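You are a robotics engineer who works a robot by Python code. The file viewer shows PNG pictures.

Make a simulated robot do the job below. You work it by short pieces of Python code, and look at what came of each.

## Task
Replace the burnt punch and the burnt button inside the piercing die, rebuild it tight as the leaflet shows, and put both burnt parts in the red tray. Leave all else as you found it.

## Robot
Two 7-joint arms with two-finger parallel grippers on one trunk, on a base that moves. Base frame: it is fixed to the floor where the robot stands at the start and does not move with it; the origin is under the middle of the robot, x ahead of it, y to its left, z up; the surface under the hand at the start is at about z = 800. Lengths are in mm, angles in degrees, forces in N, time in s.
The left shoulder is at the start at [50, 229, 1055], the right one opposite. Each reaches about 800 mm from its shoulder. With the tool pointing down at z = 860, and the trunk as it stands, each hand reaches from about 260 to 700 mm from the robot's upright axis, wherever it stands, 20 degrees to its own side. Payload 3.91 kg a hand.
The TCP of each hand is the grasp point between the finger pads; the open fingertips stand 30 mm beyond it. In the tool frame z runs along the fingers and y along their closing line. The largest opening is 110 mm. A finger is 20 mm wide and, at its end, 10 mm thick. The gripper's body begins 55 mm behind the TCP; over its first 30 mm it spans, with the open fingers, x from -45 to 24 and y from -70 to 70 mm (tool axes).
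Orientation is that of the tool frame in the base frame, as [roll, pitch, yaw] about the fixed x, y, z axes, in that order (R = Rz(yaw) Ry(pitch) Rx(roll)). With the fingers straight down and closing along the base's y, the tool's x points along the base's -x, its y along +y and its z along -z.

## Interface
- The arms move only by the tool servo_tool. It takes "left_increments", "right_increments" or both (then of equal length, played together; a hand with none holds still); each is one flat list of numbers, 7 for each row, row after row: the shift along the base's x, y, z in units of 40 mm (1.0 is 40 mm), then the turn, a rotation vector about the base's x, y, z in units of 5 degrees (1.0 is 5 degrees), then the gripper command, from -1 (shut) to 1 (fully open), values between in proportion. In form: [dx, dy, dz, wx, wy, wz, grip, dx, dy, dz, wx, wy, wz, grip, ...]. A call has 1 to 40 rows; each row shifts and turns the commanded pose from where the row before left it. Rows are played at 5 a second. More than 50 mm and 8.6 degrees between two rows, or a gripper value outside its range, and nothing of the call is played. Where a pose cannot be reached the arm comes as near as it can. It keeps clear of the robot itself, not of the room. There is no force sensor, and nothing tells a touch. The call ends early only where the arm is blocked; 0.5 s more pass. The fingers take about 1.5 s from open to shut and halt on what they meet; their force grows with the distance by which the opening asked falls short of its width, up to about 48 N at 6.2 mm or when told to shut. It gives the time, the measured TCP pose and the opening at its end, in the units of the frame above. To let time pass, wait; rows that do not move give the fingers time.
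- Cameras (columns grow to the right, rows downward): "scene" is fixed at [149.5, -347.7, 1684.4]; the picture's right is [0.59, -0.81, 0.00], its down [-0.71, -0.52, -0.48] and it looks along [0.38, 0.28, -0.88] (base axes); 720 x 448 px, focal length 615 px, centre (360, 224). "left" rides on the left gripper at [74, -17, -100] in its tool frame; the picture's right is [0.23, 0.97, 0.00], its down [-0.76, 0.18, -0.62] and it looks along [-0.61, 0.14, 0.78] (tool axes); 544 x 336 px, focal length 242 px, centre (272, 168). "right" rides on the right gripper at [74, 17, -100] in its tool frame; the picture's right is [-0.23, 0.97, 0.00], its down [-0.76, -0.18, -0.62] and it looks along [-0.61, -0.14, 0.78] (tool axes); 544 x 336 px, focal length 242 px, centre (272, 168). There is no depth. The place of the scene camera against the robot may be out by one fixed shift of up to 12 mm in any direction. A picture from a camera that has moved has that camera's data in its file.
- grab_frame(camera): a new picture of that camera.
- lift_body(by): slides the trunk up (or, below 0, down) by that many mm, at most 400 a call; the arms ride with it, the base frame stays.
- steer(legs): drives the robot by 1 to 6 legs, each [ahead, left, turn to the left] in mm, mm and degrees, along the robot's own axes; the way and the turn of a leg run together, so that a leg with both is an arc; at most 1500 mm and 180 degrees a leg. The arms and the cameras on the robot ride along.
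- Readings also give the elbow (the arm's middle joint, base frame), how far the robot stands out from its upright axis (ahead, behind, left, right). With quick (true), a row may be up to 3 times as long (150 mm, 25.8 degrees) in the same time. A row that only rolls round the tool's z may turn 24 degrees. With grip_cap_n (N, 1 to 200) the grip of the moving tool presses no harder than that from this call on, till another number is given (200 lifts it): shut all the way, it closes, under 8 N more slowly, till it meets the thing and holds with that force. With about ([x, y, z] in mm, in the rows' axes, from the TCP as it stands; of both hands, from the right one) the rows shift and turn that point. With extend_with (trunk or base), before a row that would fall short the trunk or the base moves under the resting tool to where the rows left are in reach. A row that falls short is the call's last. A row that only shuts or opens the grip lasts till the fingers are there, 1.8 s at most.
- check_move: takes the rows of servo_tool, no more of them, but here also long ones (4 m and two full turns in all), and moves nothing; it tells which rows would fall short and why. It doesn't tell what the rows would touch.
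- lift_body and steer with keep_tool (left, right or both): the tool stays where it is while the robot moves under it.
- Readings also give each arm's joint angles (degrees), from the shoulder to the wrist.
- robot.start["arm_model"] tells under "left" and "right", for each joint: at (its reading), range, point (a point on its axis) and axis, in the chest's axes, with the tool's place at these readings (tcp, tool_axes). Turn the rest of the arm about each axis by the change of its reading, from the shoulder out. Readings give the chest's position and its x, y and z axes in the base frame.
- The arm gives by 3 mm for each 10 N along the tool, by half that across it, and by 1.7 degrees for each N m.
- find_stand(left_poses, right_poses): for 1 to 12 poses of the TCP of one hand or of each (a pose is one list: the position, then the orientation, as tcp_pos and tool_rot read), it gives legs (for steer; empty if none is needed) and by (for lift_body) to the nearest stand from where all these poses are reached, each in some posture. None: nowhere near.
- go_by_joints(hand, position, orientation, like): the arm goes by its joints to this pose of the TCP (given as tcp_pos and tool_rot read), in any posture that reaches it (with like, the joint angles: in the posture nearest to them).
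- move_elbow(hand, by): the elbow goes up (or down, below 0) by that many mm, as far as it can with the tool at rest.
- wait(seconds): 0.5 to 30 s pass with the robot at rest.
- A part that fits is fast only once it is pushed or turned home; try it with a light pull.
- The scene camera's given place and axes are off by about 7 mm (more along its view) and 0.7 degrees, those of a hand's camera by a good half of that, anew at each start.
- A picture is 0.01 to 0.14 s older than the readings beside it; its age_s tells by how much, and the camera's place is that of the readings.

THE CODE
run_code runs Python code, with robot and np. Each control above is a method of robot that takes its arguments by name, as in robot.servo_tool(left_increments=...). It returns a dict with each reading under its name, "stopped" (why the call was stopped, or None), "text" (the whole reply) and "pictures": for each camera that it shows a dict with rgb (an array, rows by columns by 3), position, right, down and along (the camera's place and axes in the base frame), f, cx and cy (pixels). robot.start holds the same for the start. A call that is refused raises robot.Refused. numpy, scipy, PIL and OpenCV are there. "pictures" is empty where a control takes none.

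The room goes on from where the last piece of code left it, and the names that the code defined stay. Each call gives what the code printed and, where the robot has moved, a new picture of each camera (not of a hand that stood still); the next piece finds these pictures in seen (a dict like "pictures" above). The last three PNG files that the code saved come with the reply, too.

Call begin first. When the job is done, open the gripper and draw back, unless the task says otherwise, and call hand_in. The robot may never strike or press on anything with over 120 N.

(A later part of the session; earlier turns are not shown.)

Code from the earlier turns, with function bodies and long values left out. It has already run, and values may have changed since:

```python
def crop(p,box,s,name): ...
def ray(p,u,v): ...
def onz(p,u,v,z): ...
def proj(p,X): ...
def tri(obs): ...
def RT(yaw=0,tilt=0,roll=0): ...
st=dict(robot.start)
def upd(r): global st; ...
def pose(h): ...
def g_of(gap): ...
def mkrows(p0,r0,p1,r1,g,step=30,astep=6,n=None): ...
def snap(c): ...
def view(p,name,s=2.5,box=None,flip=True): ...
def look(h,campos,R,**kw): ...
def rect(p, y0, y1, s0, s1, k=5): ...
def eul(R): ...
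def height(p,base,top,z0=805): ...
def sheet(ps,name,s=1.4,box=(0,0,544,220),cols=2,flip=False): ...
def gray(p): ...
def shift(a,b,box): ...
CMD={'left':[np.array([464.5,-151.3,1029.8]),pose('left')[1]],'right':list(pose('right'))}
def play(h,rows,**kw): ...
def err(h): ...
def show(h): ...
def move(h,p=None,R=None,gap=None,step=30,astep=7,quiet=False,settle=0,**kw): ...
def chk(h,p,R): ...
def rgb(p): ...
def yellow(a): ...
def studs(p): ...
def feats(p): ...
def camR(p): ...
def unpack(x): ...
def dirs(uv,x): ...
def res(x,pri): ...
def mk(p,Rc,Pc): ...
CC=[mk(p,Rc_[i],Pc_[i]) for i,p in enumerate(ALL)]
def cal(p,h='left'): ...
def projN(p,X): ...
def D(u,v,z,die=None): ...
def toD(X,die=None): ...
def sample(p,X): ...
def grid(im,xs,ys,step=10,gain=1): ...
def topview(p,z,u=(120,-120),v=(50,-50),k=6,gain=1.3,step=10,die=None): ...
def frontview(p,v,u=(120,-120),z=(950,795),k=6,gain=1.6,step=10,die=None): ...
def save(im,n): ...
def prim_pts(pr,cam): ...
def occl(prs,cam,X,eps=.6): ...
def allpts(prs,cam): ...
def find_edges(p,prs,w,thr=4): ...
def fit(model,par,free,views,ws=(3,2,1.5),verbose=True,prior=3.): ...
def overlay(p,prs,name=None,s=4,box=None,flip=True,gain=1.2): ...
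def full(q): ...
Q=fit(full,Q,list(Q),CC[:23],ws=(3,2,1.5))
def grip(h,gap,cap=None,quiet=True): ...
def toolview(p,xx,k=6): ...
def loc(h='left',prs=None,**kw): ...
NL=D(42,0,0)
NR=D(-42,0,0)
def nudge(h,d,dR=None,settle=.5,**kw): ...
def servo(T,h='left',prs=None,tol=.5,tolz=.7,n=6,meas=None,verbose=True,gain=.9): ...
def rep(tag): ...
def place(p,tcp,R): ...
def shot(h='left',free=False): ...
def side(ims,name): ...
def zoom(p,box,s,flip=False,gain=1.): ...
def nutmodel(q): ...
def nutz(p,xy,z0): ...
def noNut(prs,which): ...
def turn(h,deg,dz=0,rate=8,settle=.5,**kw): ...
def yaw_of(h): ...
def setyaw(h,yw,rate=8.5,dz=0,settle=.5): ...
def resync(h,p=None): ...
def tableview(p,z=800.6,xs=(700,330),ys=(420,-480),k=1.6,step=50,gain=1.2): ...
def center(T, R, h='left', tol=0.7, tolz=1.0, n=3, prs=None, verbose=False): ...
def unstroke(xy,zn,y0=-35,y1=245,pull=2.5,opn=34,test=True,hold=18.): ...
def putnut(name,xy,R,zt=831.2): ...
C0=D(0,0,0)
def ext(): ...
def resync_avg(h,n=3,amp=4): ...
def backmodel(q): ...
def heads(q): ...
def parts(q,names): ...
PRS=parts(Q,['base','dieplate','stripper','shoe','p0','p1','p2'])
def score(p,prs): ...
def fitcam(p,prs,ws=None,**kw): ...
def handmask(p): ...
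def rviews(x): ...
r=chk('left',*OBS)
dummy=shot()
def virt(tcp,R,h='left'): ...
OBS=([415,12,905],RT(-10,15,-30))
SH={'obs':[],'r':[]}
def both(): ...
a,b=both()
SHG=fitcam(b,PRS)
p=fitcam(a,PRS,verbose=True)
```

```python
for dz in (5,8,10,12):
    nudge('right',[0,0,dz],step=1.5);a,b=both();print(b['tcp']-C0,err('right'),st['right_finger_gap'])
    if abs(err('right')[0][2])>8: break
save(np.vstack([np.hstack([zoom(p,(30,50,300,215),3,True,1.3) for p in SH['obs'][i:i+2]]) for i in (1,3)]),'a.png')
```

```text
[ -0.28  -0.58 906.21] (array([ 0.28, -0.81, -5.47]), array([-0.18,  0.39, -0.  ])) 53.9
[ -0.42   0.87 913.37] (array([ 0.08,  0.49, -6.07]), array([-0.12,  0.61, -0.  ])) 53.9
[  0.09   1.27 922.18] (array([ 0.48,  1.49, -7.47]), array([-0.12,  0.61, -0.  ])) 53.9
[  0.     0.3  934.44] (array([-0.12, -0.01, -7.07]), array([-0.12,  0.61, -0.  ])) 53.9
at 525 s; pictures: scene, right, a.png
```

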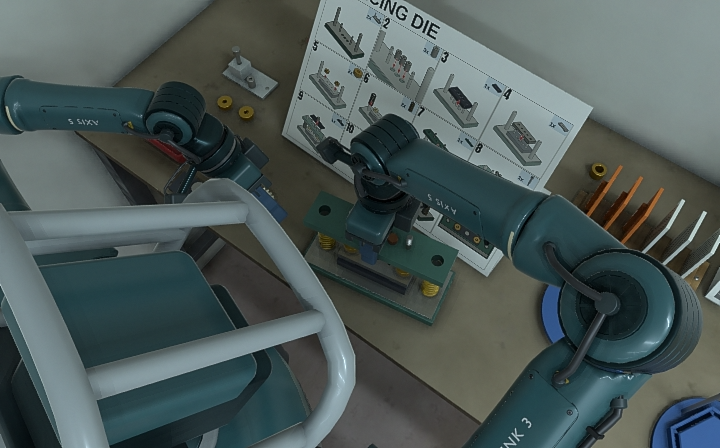

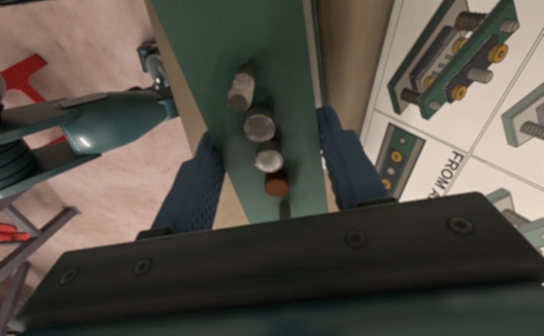

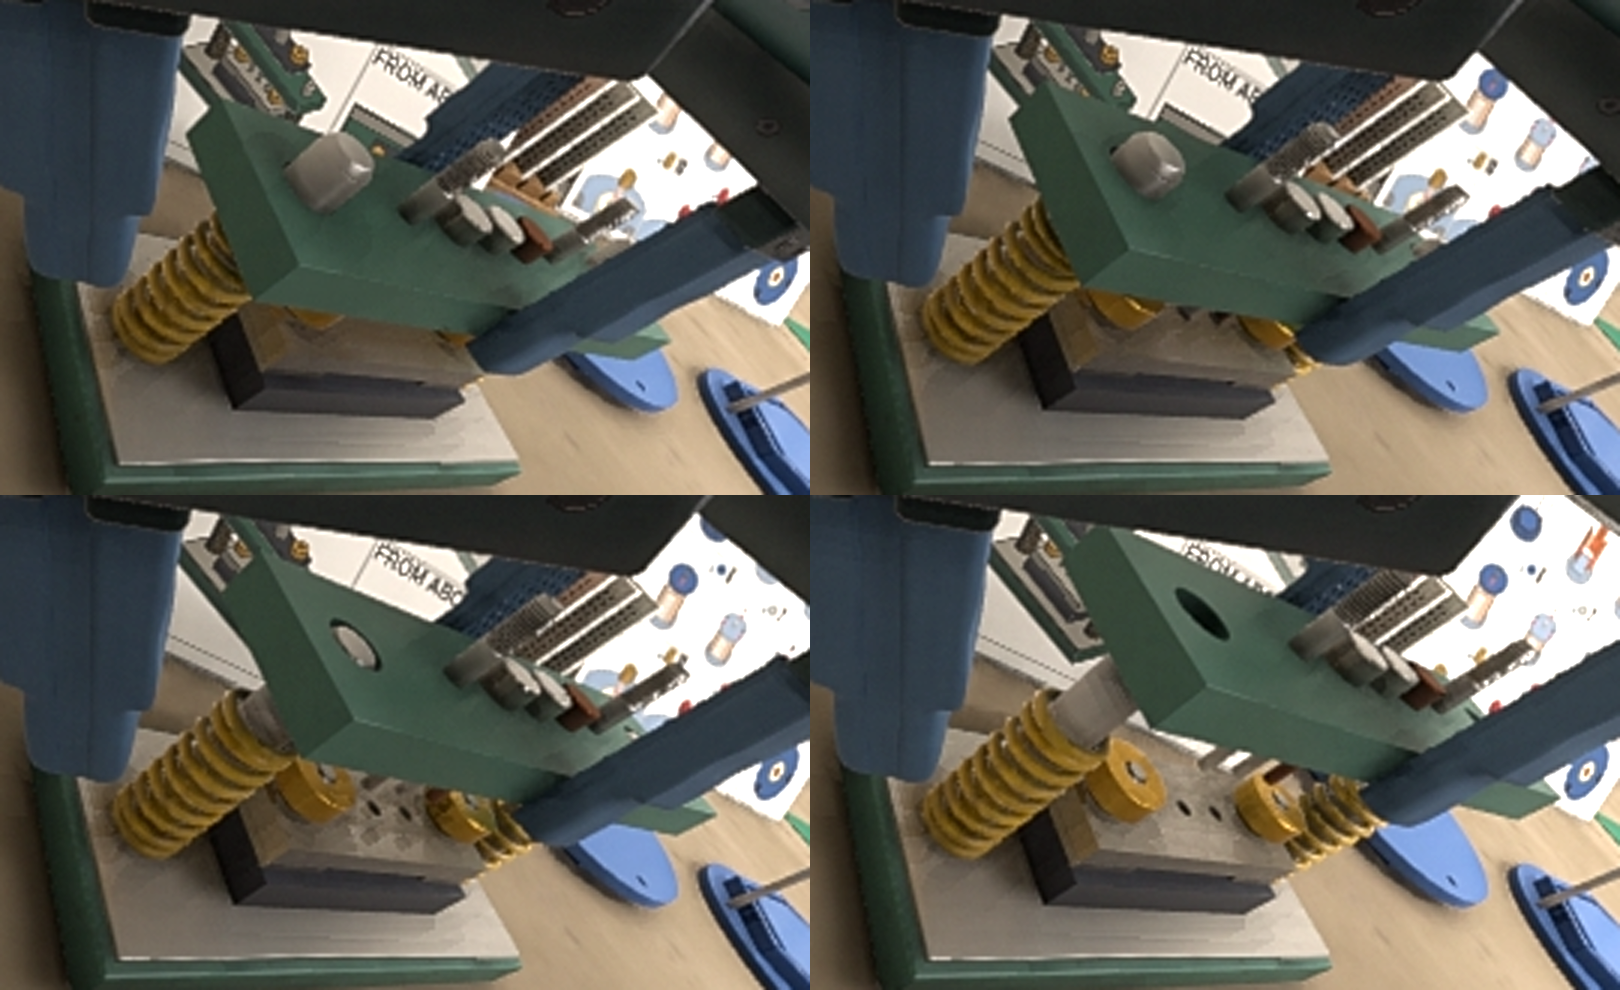

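```python
for dz in (3,3,4,8):
    nudge('right',[0,0,dz],step=1.5);a,b=both();print(b['tcp']-C0,err('right'),st['right_finger_gap'])
save(np.vstack([np.hstack([zoom(p,(30,50,300,215),3,True,1.3) for p in SH['obs'][i:i+2]]) for i in (5,7)]),'a.png')
nudge('right',[0,0,50],step=5);a,b=both();print(b['tcp']-C0,err('right'))
```

```text
[  1.14   0.65 938.24] (array([ 1.28,  0.39, -6.77]), array([-0.07,  0.31, -0.  ])) 53.9
[  1.54   0.53 945.38] (array([ 1.98,  0.29, -1.47]), array([-0.09,  0.41, -0.  ])) 53.9
[  0.6    0.92 949.08] (array([ 0.98, -0.01, -1.67]), array([-0.07,  0.31, -0.  ])) 53.9
[  0.12   0.65 956.95] (array([ 0.28,  0.49, -2.27]), array([-0.07,  0.31, -0.  ])) 53.9
[   1.39    1.04 1007.46] (array([ 2.38,  0.29, -2.17]), array([-0.09,  0.41, -0.  ]))
at 535 s; pictures: scene, right, a.png
```

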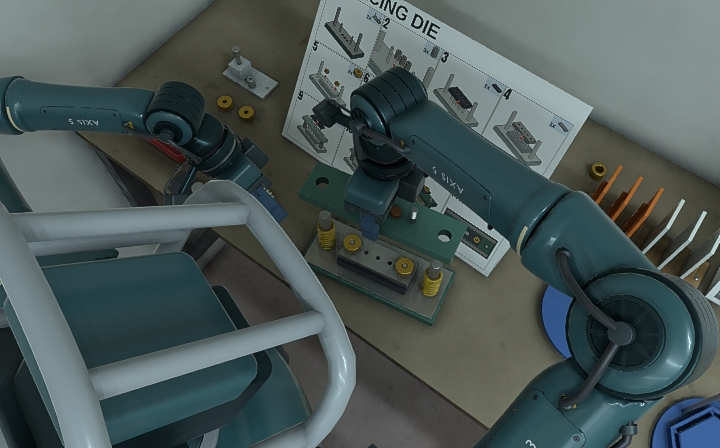

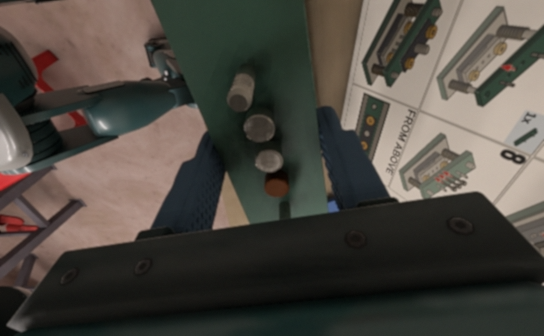

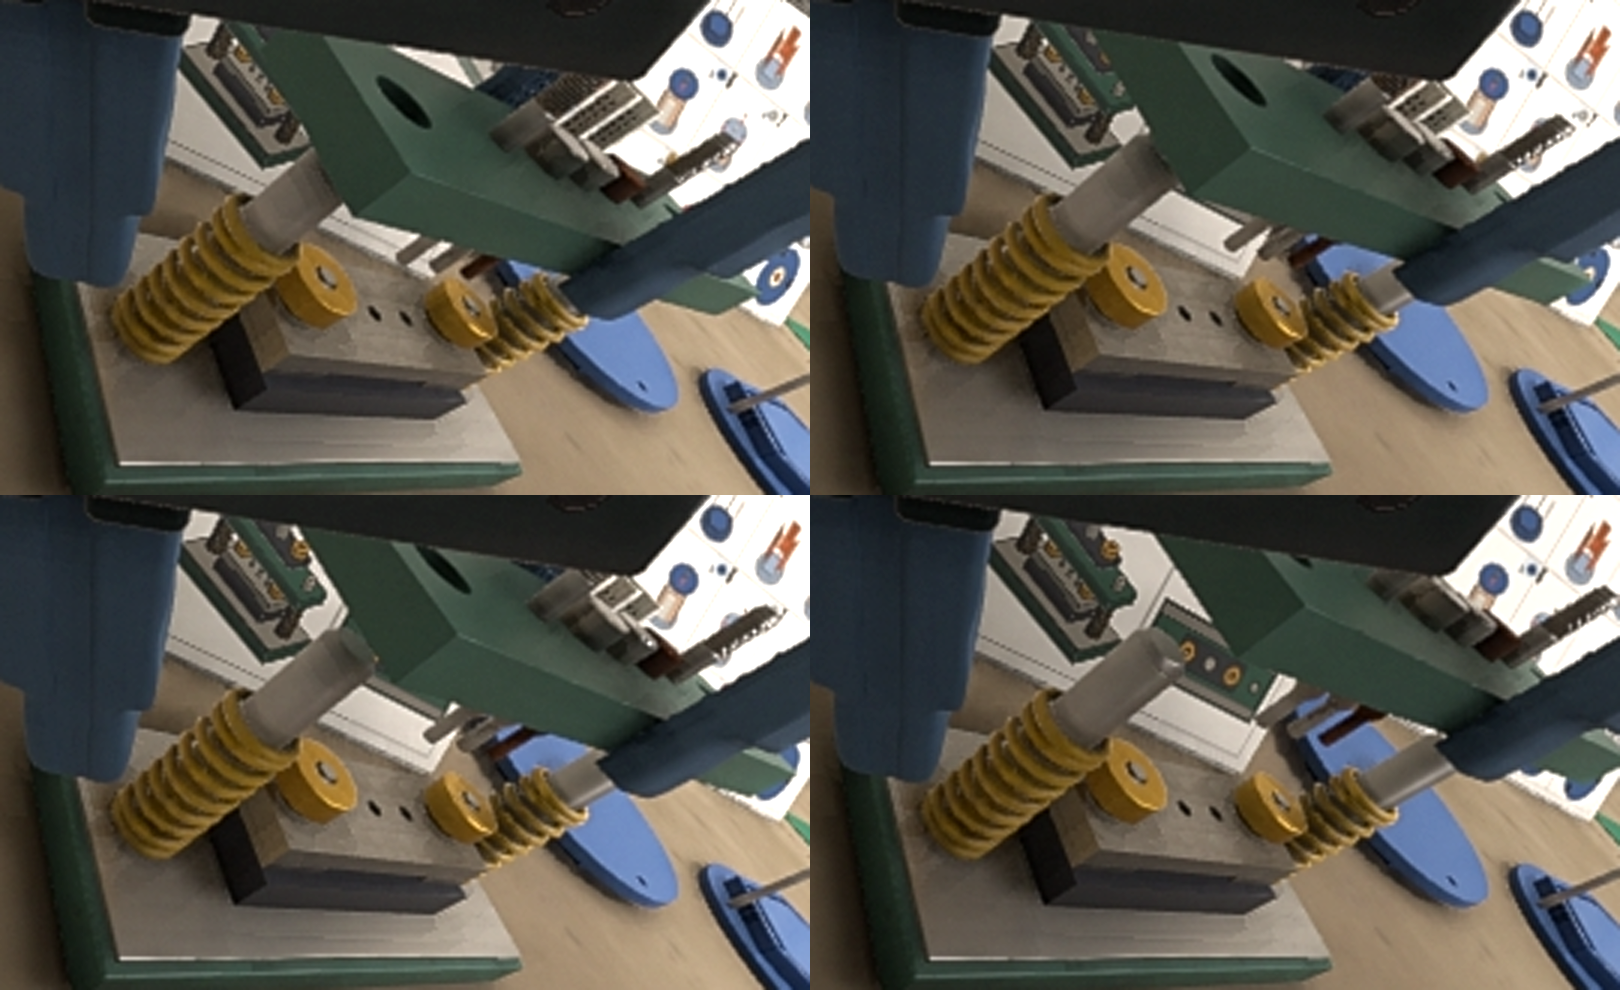

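```python
move('right',[440,-430,1005],RT(-88),step=12,astep=3,settle=.5)
move('right',[435,-440,878],RT(-88),step=10,settle=.5)
b=shot('right');print(b['tcp'],st['right_elbow'])
def shoeshift():
    b=shot('right');return shift(SH['r'][0],b,(222,70,295,200)),st['right_finger_gap']
print(shoeshift())
move('left',[415,20,980],RT(-5,5,-10),quiet=True)
grip('left',34)
PRS=parts(Q,['base','dieplate','stripper','lnutL','lnutR'])
LV=[]
for pp,R in [(D(0,-20,970),RT(10,5)),(D(0,0,955),RT(55)),(D(0,0,955),RT(100))]:
    move('left',pp,R,settle=.5,quiet=True);LV.append(loc());print(LV[-1]['tcp']-pp,LV[-1]['nfit'])
overlay(LV[0],PRS,'a.png',s=5);side([overlay(p,PRS) for p in LV[1:]],'b.png')
```

```text
right cmd [ 440. -430. 1005.] err [ 0.9  0.3 -1.3] [0.09 0.3  0.3 ] gap 53.9 q [142.0, 61.1, -122.5, 120.7, -62.6, 91.3, -39.0] t 540.6
right cmd [ 435. -440.  878.] err [ 0.5 -0.5 -2.2] [0.09 0.3  0.3 ] gap 53.9 q [122.7, 67.8, -124.3, 128.3, -82.6, 80.0, -35.7] t 544.0
[ 434.85 -440.91  875.97] [257.0, -675.8, 1117.6]
(array([-0.24, -0.13], dtype=float32), 53.9)
[ 1.22 -2.53  1.15] (318, 0.27)
[ 1.25 -1.84  1.61] (244, 0.25)
[ 1.22 -1.5   0.91] (250, 0.19)
at 554 s; pictures: scene, right, left, a.png, b.png
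```

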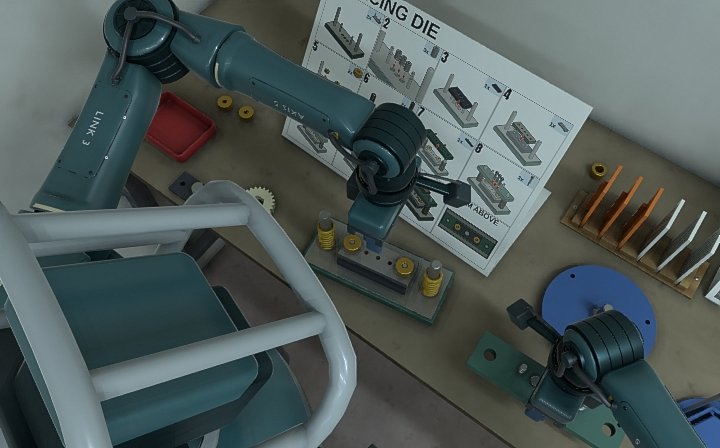

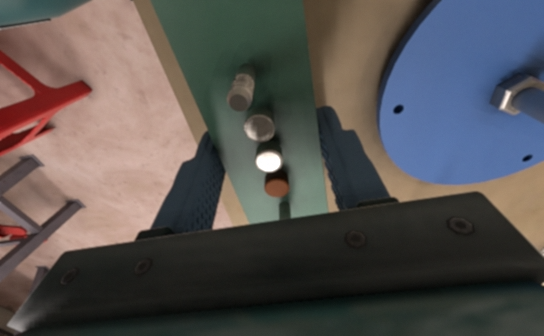

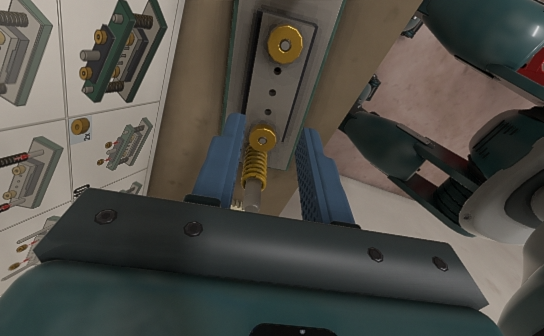

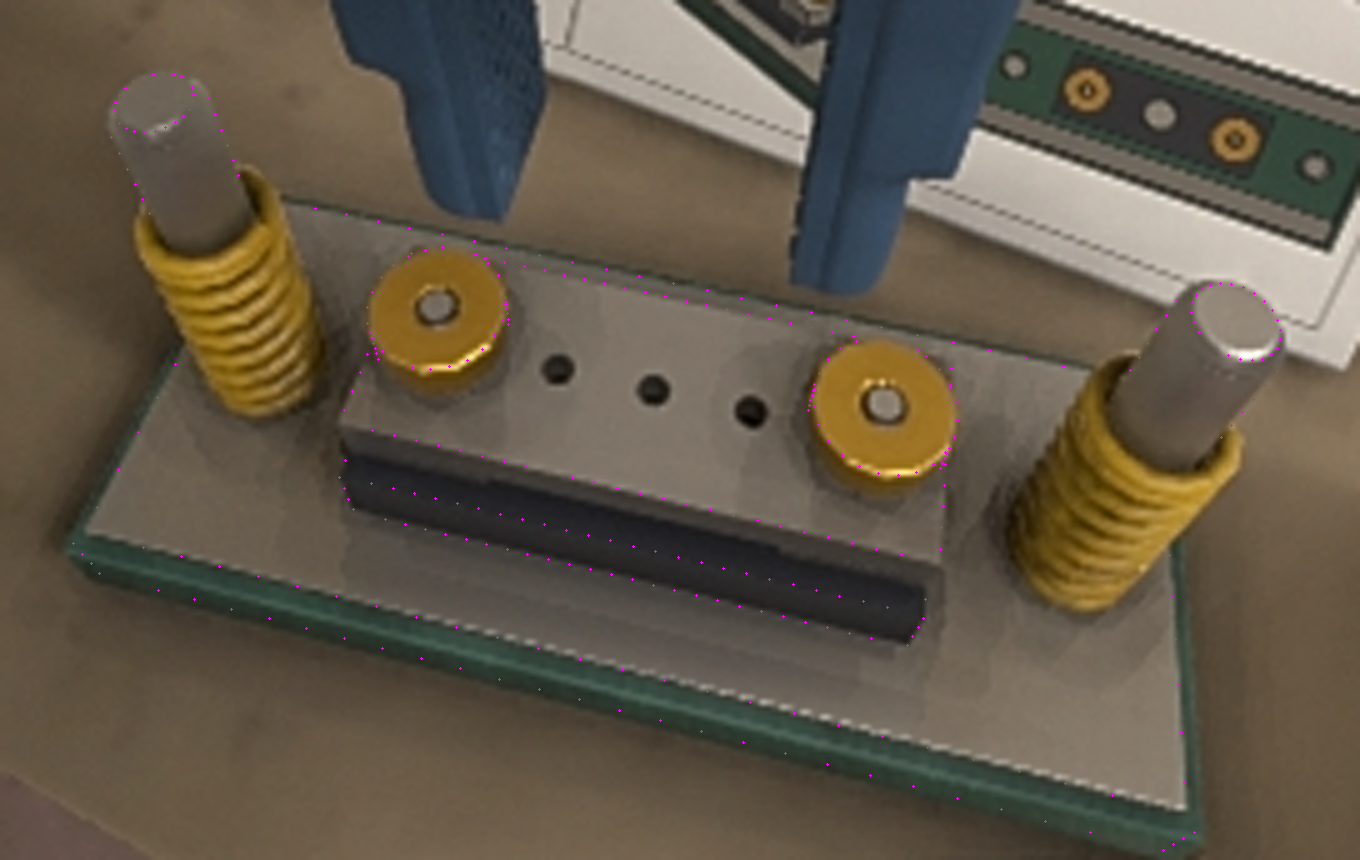

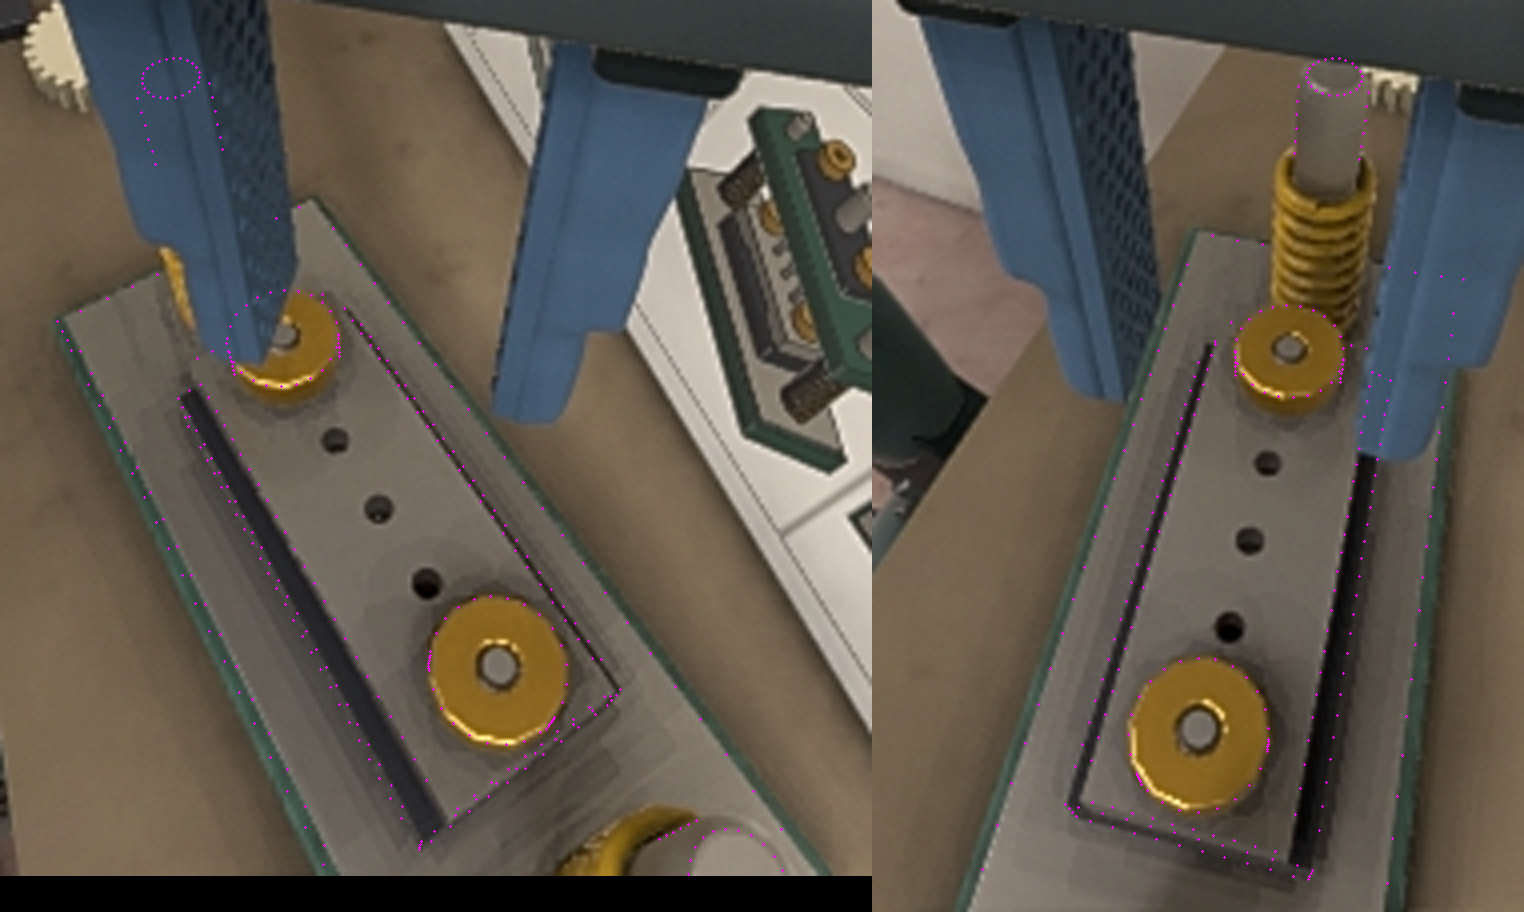

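```python
_parts2=parts
def parts(q,names):
    P=_parts2(q,names);fr=(q['x'],q['y'],q['a'])
    if 'stripper' in names and 'shoe' not in names:
        for u in (19,0,-19): P+=[('cyl',fr,(u,0,q['hr'],q['zs']-.01,q['zs']),'th')]
    return P
Q['hr']=2.8
mdl=lambda q:parts(q,['base','dieplate','stripper','lnutL','lnutR'])
Q2=fit(mdl,Q,['bl','bw','zb','dl','dw','zd','sw','zs','hr','zn2','zp'],LV+[CC[7],CC[8]][:0],ws=(2,1.5),prior=.7)
Q.update({k:Q2[k] for k in ['bl','bw','dl','dw','sw','zs','hr']})
PRS=parts(Q,['base','dieplate','stripper','lnutR'])
grip('left',31.5)
CMD['left'][0]=CMD['left'][0]+np.array([1.2,-1.9,1.2])
move('left',[NL[0],NL[1],955],RT(100),quiet=True)
move('left',[NL[0],NL[1],905],RT(100),step=10,settle=.5)
p=center([NL[0],NL[1],905],RT(100),verbose=True)
nudge('left',[0,0,-22],step=8)
p=center([NL[0],NL[1],883],RT(100),verbose=True);print(nutz(p,NL,864.3));overlay(p,PRS,'a.png')
```

```text
{'bl': 107.62, 'bw': 43.05, 'zb': 820.9, 'dl': 55.65, 'dw': 24.8, 'zd': 837.23, 'sw': 20.1, 'zs': 850.31, 'hr': 3.1, 'zn2': 863.71, 'zp': 910.49} n 1062 med 0.16
left cmd [ 456.35 -109.01  905.  ] err [-1.15  0.01 -2.  ] [ 0.16  0.23 -0.1 ] gap 31.1 q [104.1, 27.2, -97.8, 114.0, -78.9, 84.0, 4.8] t 557.9
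  e [ 0.59 -0.03 -0.63] [-0.19 -0.18  0.14] (182, 0.17)
  e [-0.18  1.12 -1.31] [-0.17 -0.16  0.2 ] (164, 0.21)
  e [ 0.88 -0.22 -0.09] [-0.1   0.53  0.17] (162, 0.22)
  e [ 0.23 -0.36 -0.42] [ 0.11 -0.07 -0.2 ] (166, 0.23)
863.967936926543
at 561 s; pictures: scene, left, a.png
```

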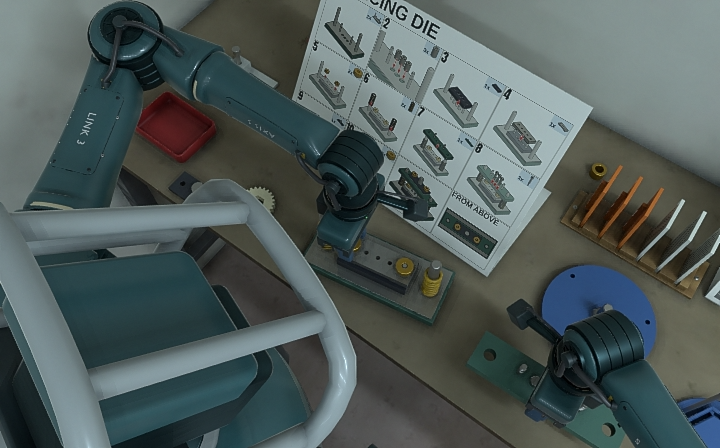

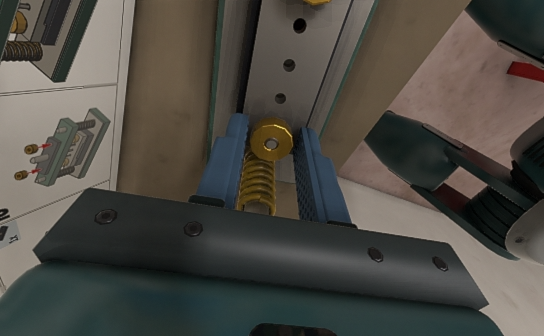

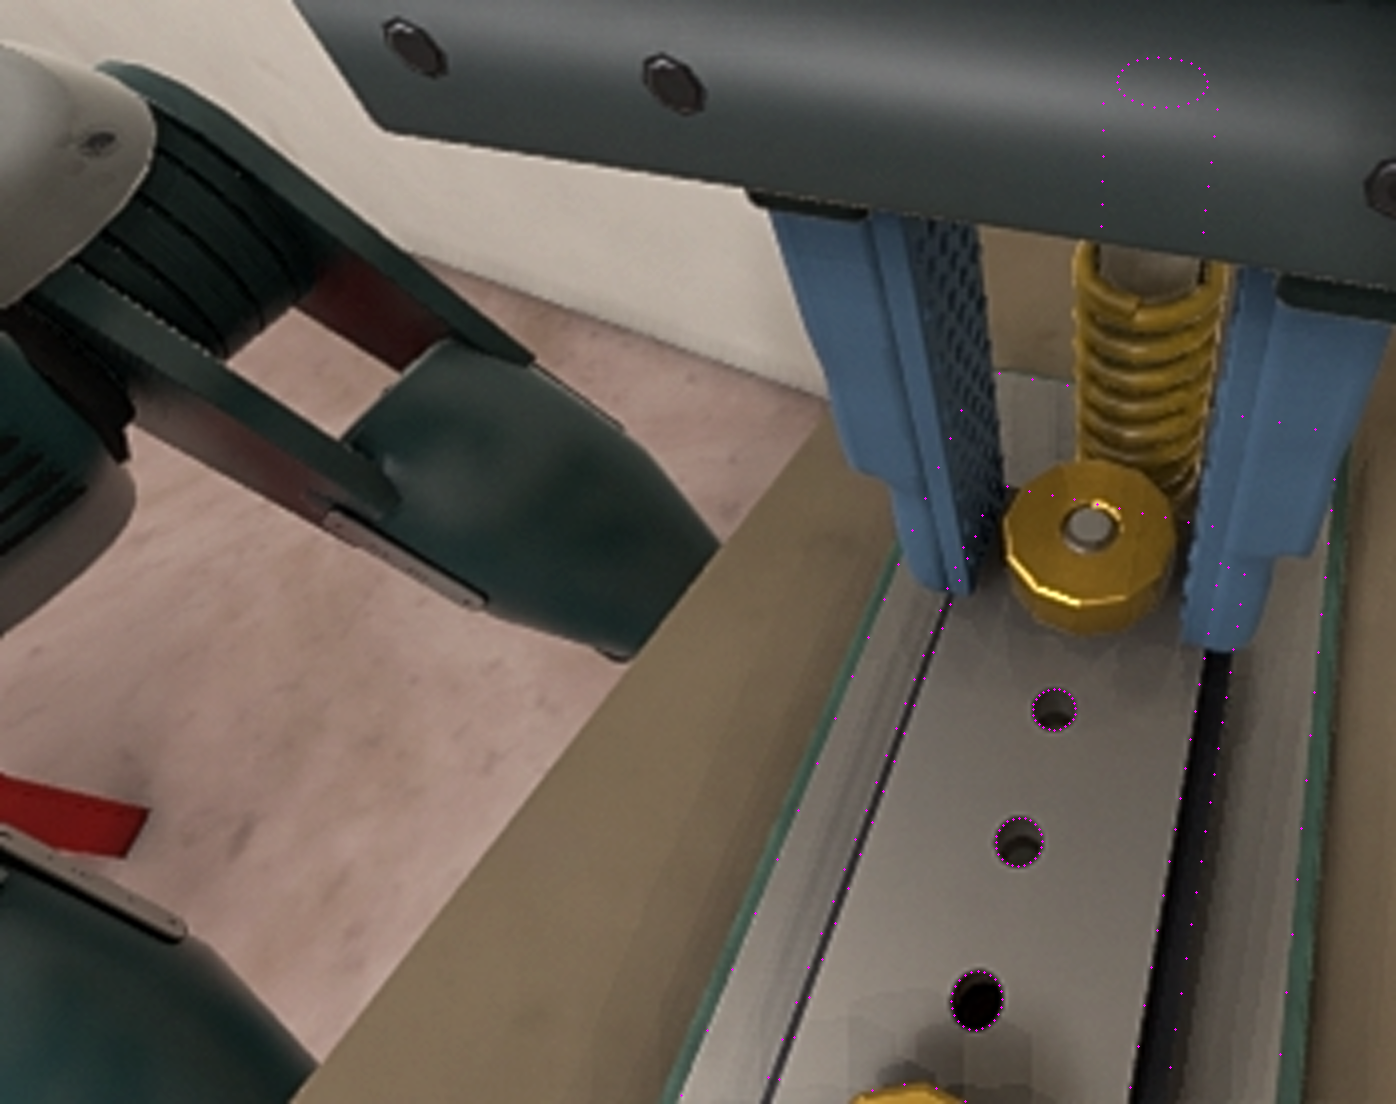

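```python
S0=snap('scene')
print(grip('left',0));pa=shot()
setyaw('left',130,4);pb=loc();print(pb['tcp']-NL,err('left'))
print('base shift',shift(S0,snap('scene'),(395,270,450,330)))
setyaw('left',190,6,dz=.3);pc=loc();print(pc['tcp']-NL,err('left'))
setyaw('left',245,6,dz=.2);pd_=loc();print(pd_['tcp']-NL,err('left'))
grip('left',31.5)
side([zoom(p,(170,60,380,215),2.5,True,1.3) for p in(pa,pb,pc)],'a.png')
```

```text
24.9
[ -0.15  -0.12 882.97] (array([-0.12, -1.16, -1.82]), array([-0.14,  0.16, -0.3 ]))
base shift [-0.   -0.01]
[  0.35  -0.38 882.59] (array([ 0.98, -0.56, -1.92]), array([-0.21, -0.04,  0.2 ]))
[  0.2    0.26 883.35] (array([ 0.68, -0.26, -1.92]), array([-0.14, -0.07, -0.2 ]))
at 571 s; pictures: scene, left, a.png
```

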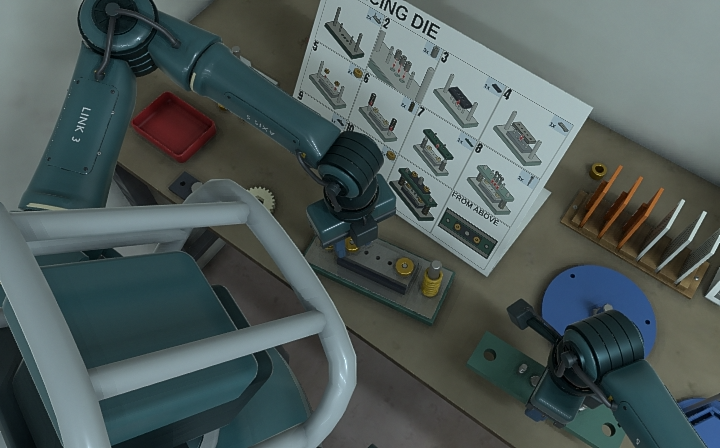

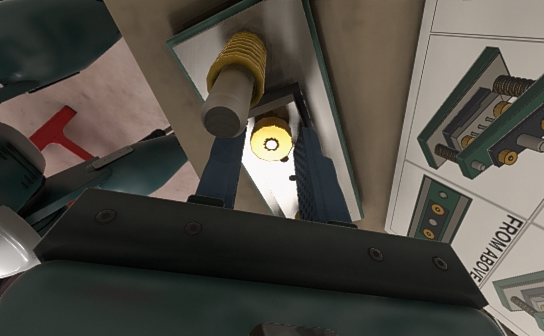

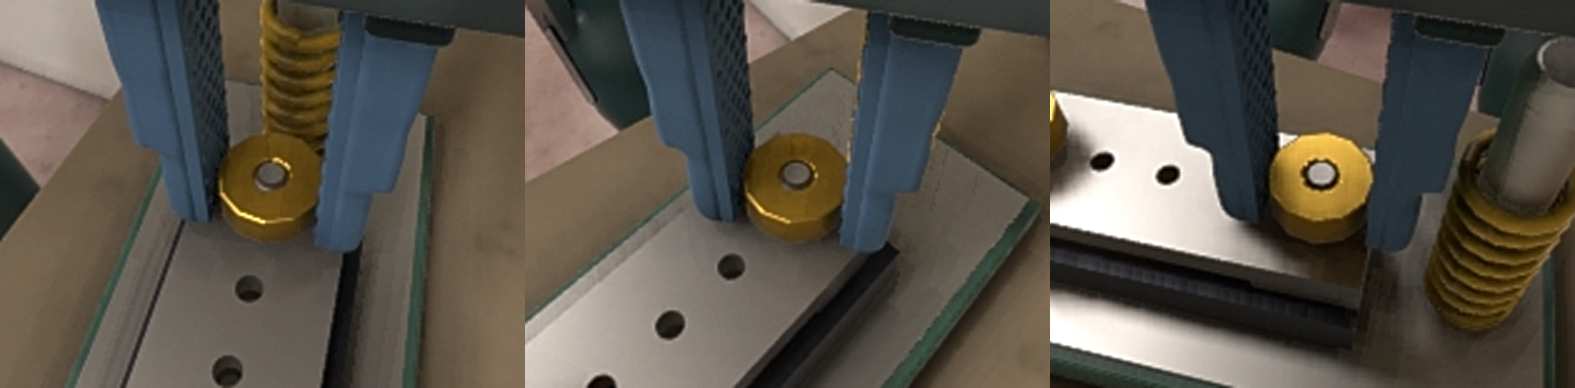

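```python
zn=864.5
for k in range(4):
    free,zn,p=unstroke(NL,zn,test=False,hold=18.7,opn=31.5)
print(shoeshift())
```

```text
start [  0.21  -0.2  883.26] gap 23.2 nut 864.05 866.42 end [  0.21   0.13 884.71]  (239, 0.33)
start [  0.23  -0.13 883.97] gap 23.8 nut 865.37 867.23 end [  0.08   0.07 885.08]  (229, 0.33)
start [  0.22  -0.16 884.9 ] gap 24.3 nut 866.02 867.46 end [ -0.04  -0.43 885.78]  (238, 0.34)
start [  0.23  -0.1  884.79] gap 24.1 nut 866.71 869.07 end [  0.31   0.59 885.87]  (232, 0.4)
(array([-0.2 , -0.18], dtype=float32), 53.9)
at 641 s; pictures: scene
```

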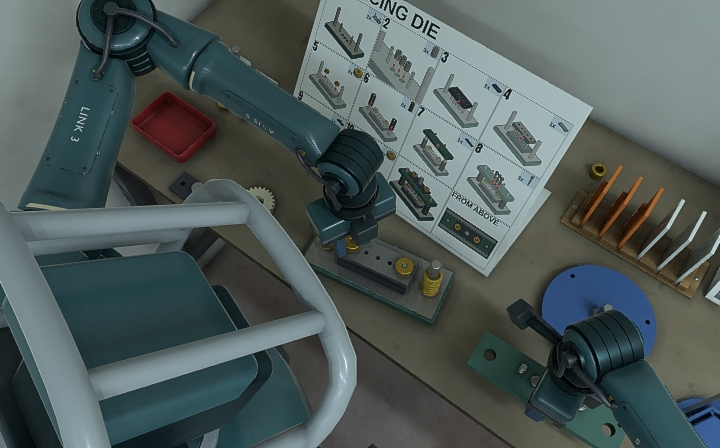

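```python
for k in range(4):
    free,zn,p=unstroke(NL,min(zn,869.2),test=True,pull=3,hold=18.7,opn=31.5)
    if free: break
print(free,k+1)
if free:
    nudge('left',[0,0,4],step=2);p=loc();print(p['tcp']-NL,p['nfit'])
    nudge('left',[0,0,12],step=3);p=loc();print(p['tcp']-NL,p['nfit']);resync('left',p)
overlay(p,PRS,'a.png')
```

```text
start [  0.48  -0.36 885.9 ] gap 24.1 nut 867.88 868.61 end [ -0.19  -0.4  886.76] pull 2.37 tcp 2.79 (261, 0.37)
True 1
[ -0.4   -0.17 891.95] (262, 0.41)
[ -0.52  -0.76 904.08] (280, 0.41)
at 662 s; pictures: scene, left, a.png
```

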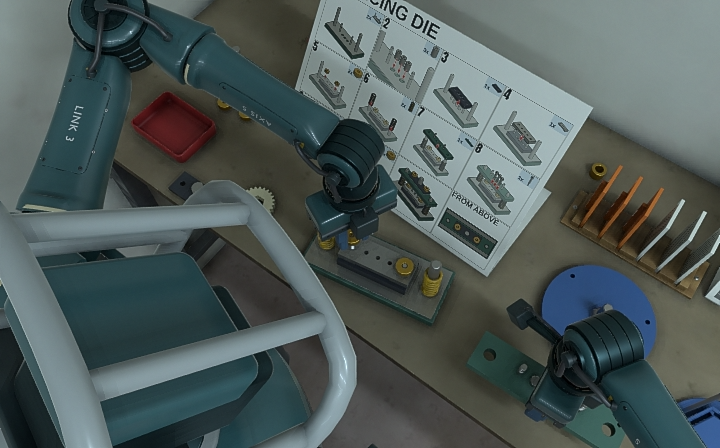

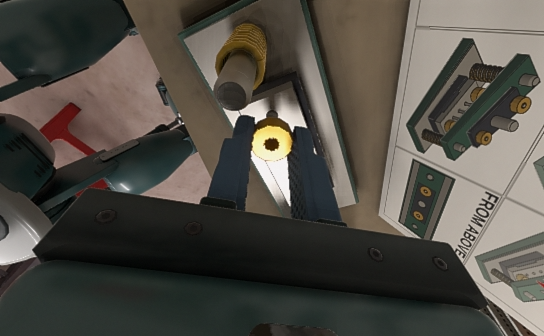

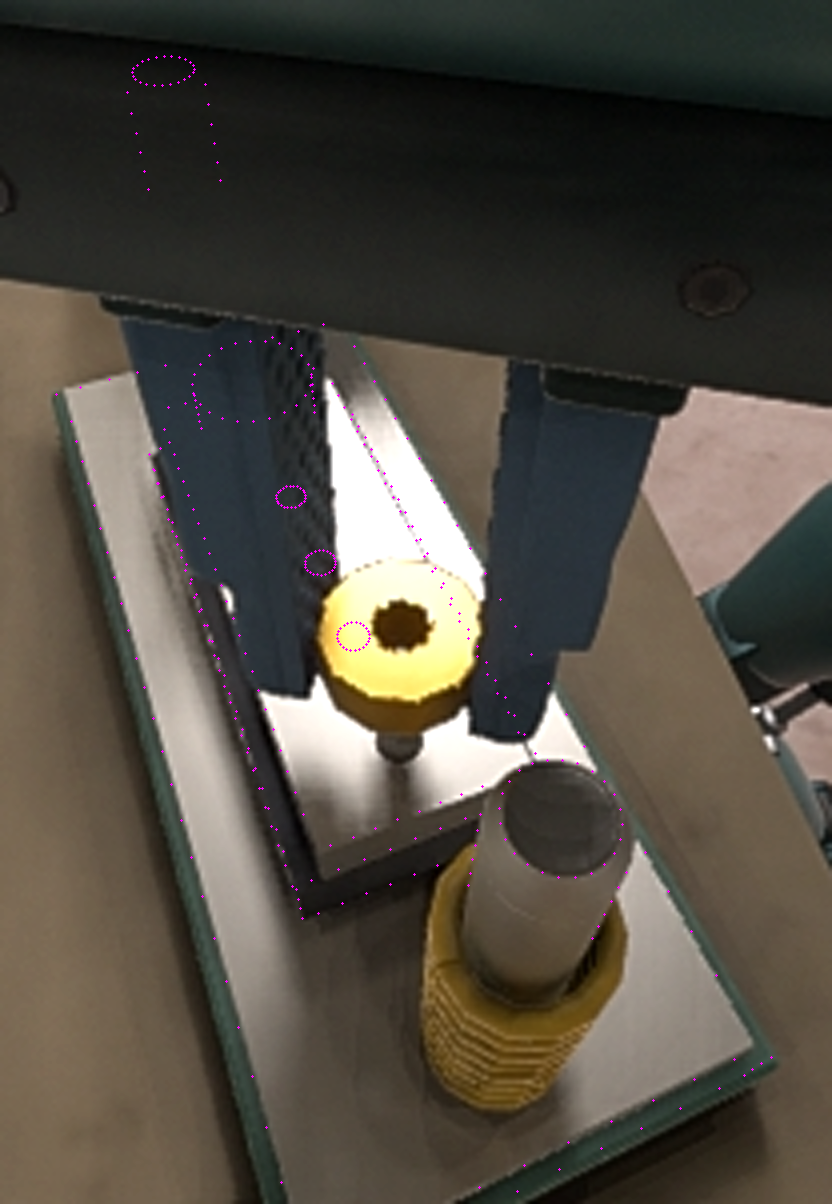

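```python
nudge('left',[0,0,65],step=10,settle=0);setyaw('left',100,settle=0)
move('left',[470,60,975],RT(85),quiet=True);move('left',[460,172,950],RT(80),quiet=True);ext()
putnut('L1',(460,172),RT(80),zt=832.3);ext()
```

```text
left extent y 418.3 elbow [225.3, 356.8, 1071.8]
hover [459.17 173.69 838.75]
down [460.01 173.84 831.75]
{'x': 460.21, 'y': 171.34} n 50 med 0.44
left extent y 420.2 elbow [219.9, 359.6, 1062.6]
at 678 s; pictures: scene, left, a.png
```

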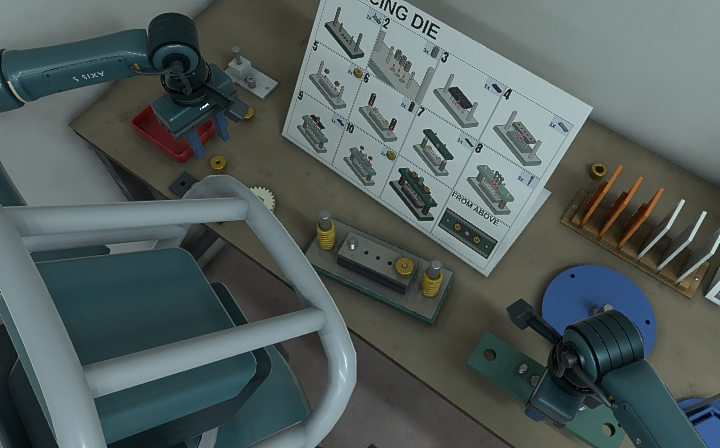

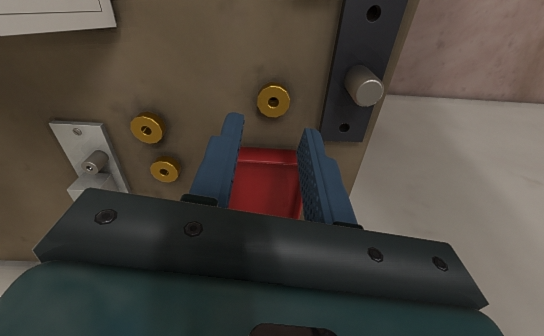

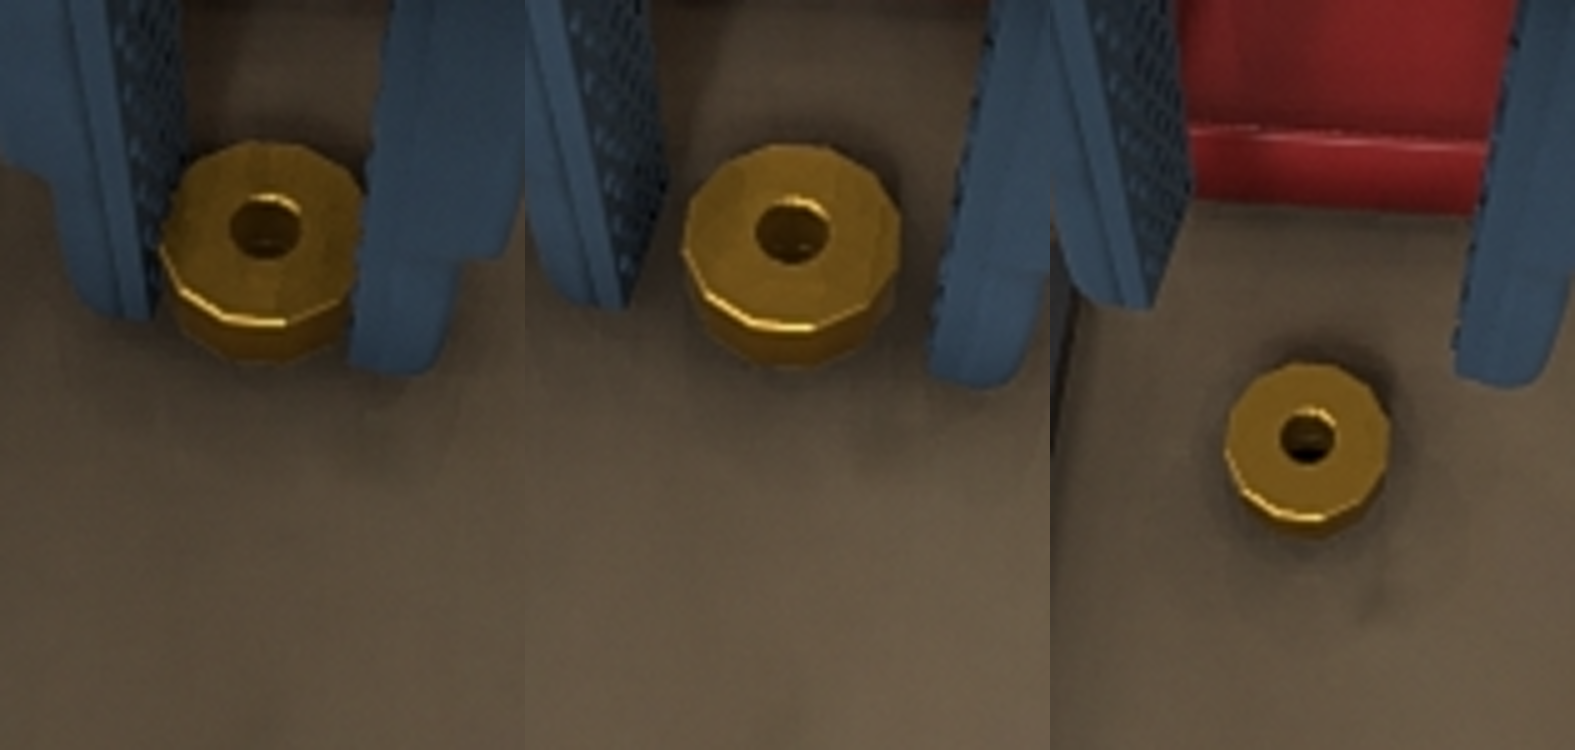

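```python
_parts3=parts
def parts(q,names):
    P=_parts3(q,names);fr=(q['x'],q['y'],q['a'])
    for s,k in((1,'L'),(-1,'R')):
        if 'stud'+k in names: P+=[('cyl',fr,(s*42,0,3.8,q['zs'] if 'stripper' in names else q['zd'] if 'dieplate' in names else q['zb'],862),'s')]
    return P
PRS=parts(Q,['base','dieplate','stripper','studL'])
move('left',[465,100,975],RT(80),quiet=True);grip('left',31.5)
move('left',[NR[0],NR[1],965],RT(100),quiet=True)
move('left',[NR[0],NR[1],905],RT(100),step=10,settle=.5)
p=center([NR[0],NR[1],905],RT(100),verbose=True)
nudge('left',[0,0,-22],step=8)
zn=864.
free,zn,p=unstroke(NR,zn,y0=100,test=False,hold=18.9,opn=31.5)
for k in range(2):
    free,zn,p=unstroke(NR,zn,test=False,hold=18.9,opn=31.5)
```

```text
left cmd [ 470.87 -191.74  905.  ] err [-0.47  1.14  1.  ] [-0.41  0.03  0.2 ] gap 30.9 q [95.3, 12.5, -88.6, 100.7, -84.5, 91.1, 8.2] t 684.6
  e [ 0.69 -1.24 -0.98] [ 0.16  0.01 -0.22] (235, 0.12)
  e [-0.37  0.06  0.29] [ 0.15 -0.01 -0.2 ] (225, 0.15)
start [  0.4   -0.48 883.46] gap 24.4 nut 863.9 864.67 end [  0.19   0.21 883.94]  (201, 0.25)
start [ -0.33  -0.15 883.11] gap 23.1 nut 864.32 865.77 end [ -0.04  -0.23 884.15]  (199, 0.26)
start [ -0.19  -0.11 883.55] gap 24.0 nut 865.31 865.3 end [  0.22   0.22 884.85]  (202, 0.28)
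at 729 s; pictures: scene, left
```

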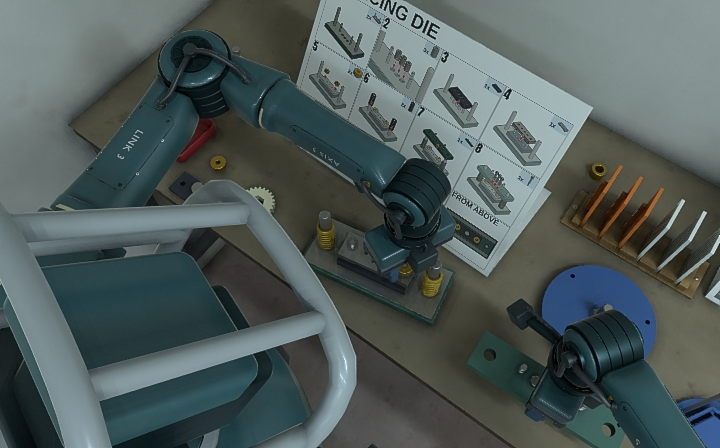

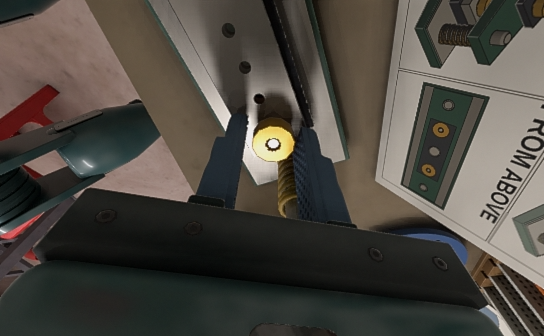

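```python
for k in range(3,9):
    free,zn,p=unstroke(NR,min(zn,869.2),test=k>=5,pull=3,hold=18.9,opn=31.5)
    if free: break
print(free,k+1)
if free:
    nudge('left',[0,0,4],step=2);p=loc();print(p['tcp']-NR,p['nfit'])
    nudge('left',[0,0,12],step=3);p=loc();print(p['tcp']-NR,p['nfit']);resync('left',p)
overlay(p,PRS,'a.png');print(shoeshift())
```

```text
start [ -0.29   0.27 885.01] gap 24.2 nut 866.31 867.84 end [  0.14   0.35 885.83]  (198, 0.26)
start [ -0.22  -0.15 886.38] gap 23.9 nut 867.07 867.05 end [  0.31   0.41 887.15]  (200, 0.24)
start [  0.07  -0.56 886.72] gap 23.9 nut 868.13 868.32 end [ -0.17   0.23 887.38] pull 2.91 tcp 2.38 (203, 0.26)
True 6
[ -0.79  -0.09 894.47] (203, 0.2)
[ -0.8   -0.92 905.66] (208, 0.19)
(array([-0.18, -0.19], dtype=float32), 53.9)
at 785 s; pictures: scene, left, a.png
```

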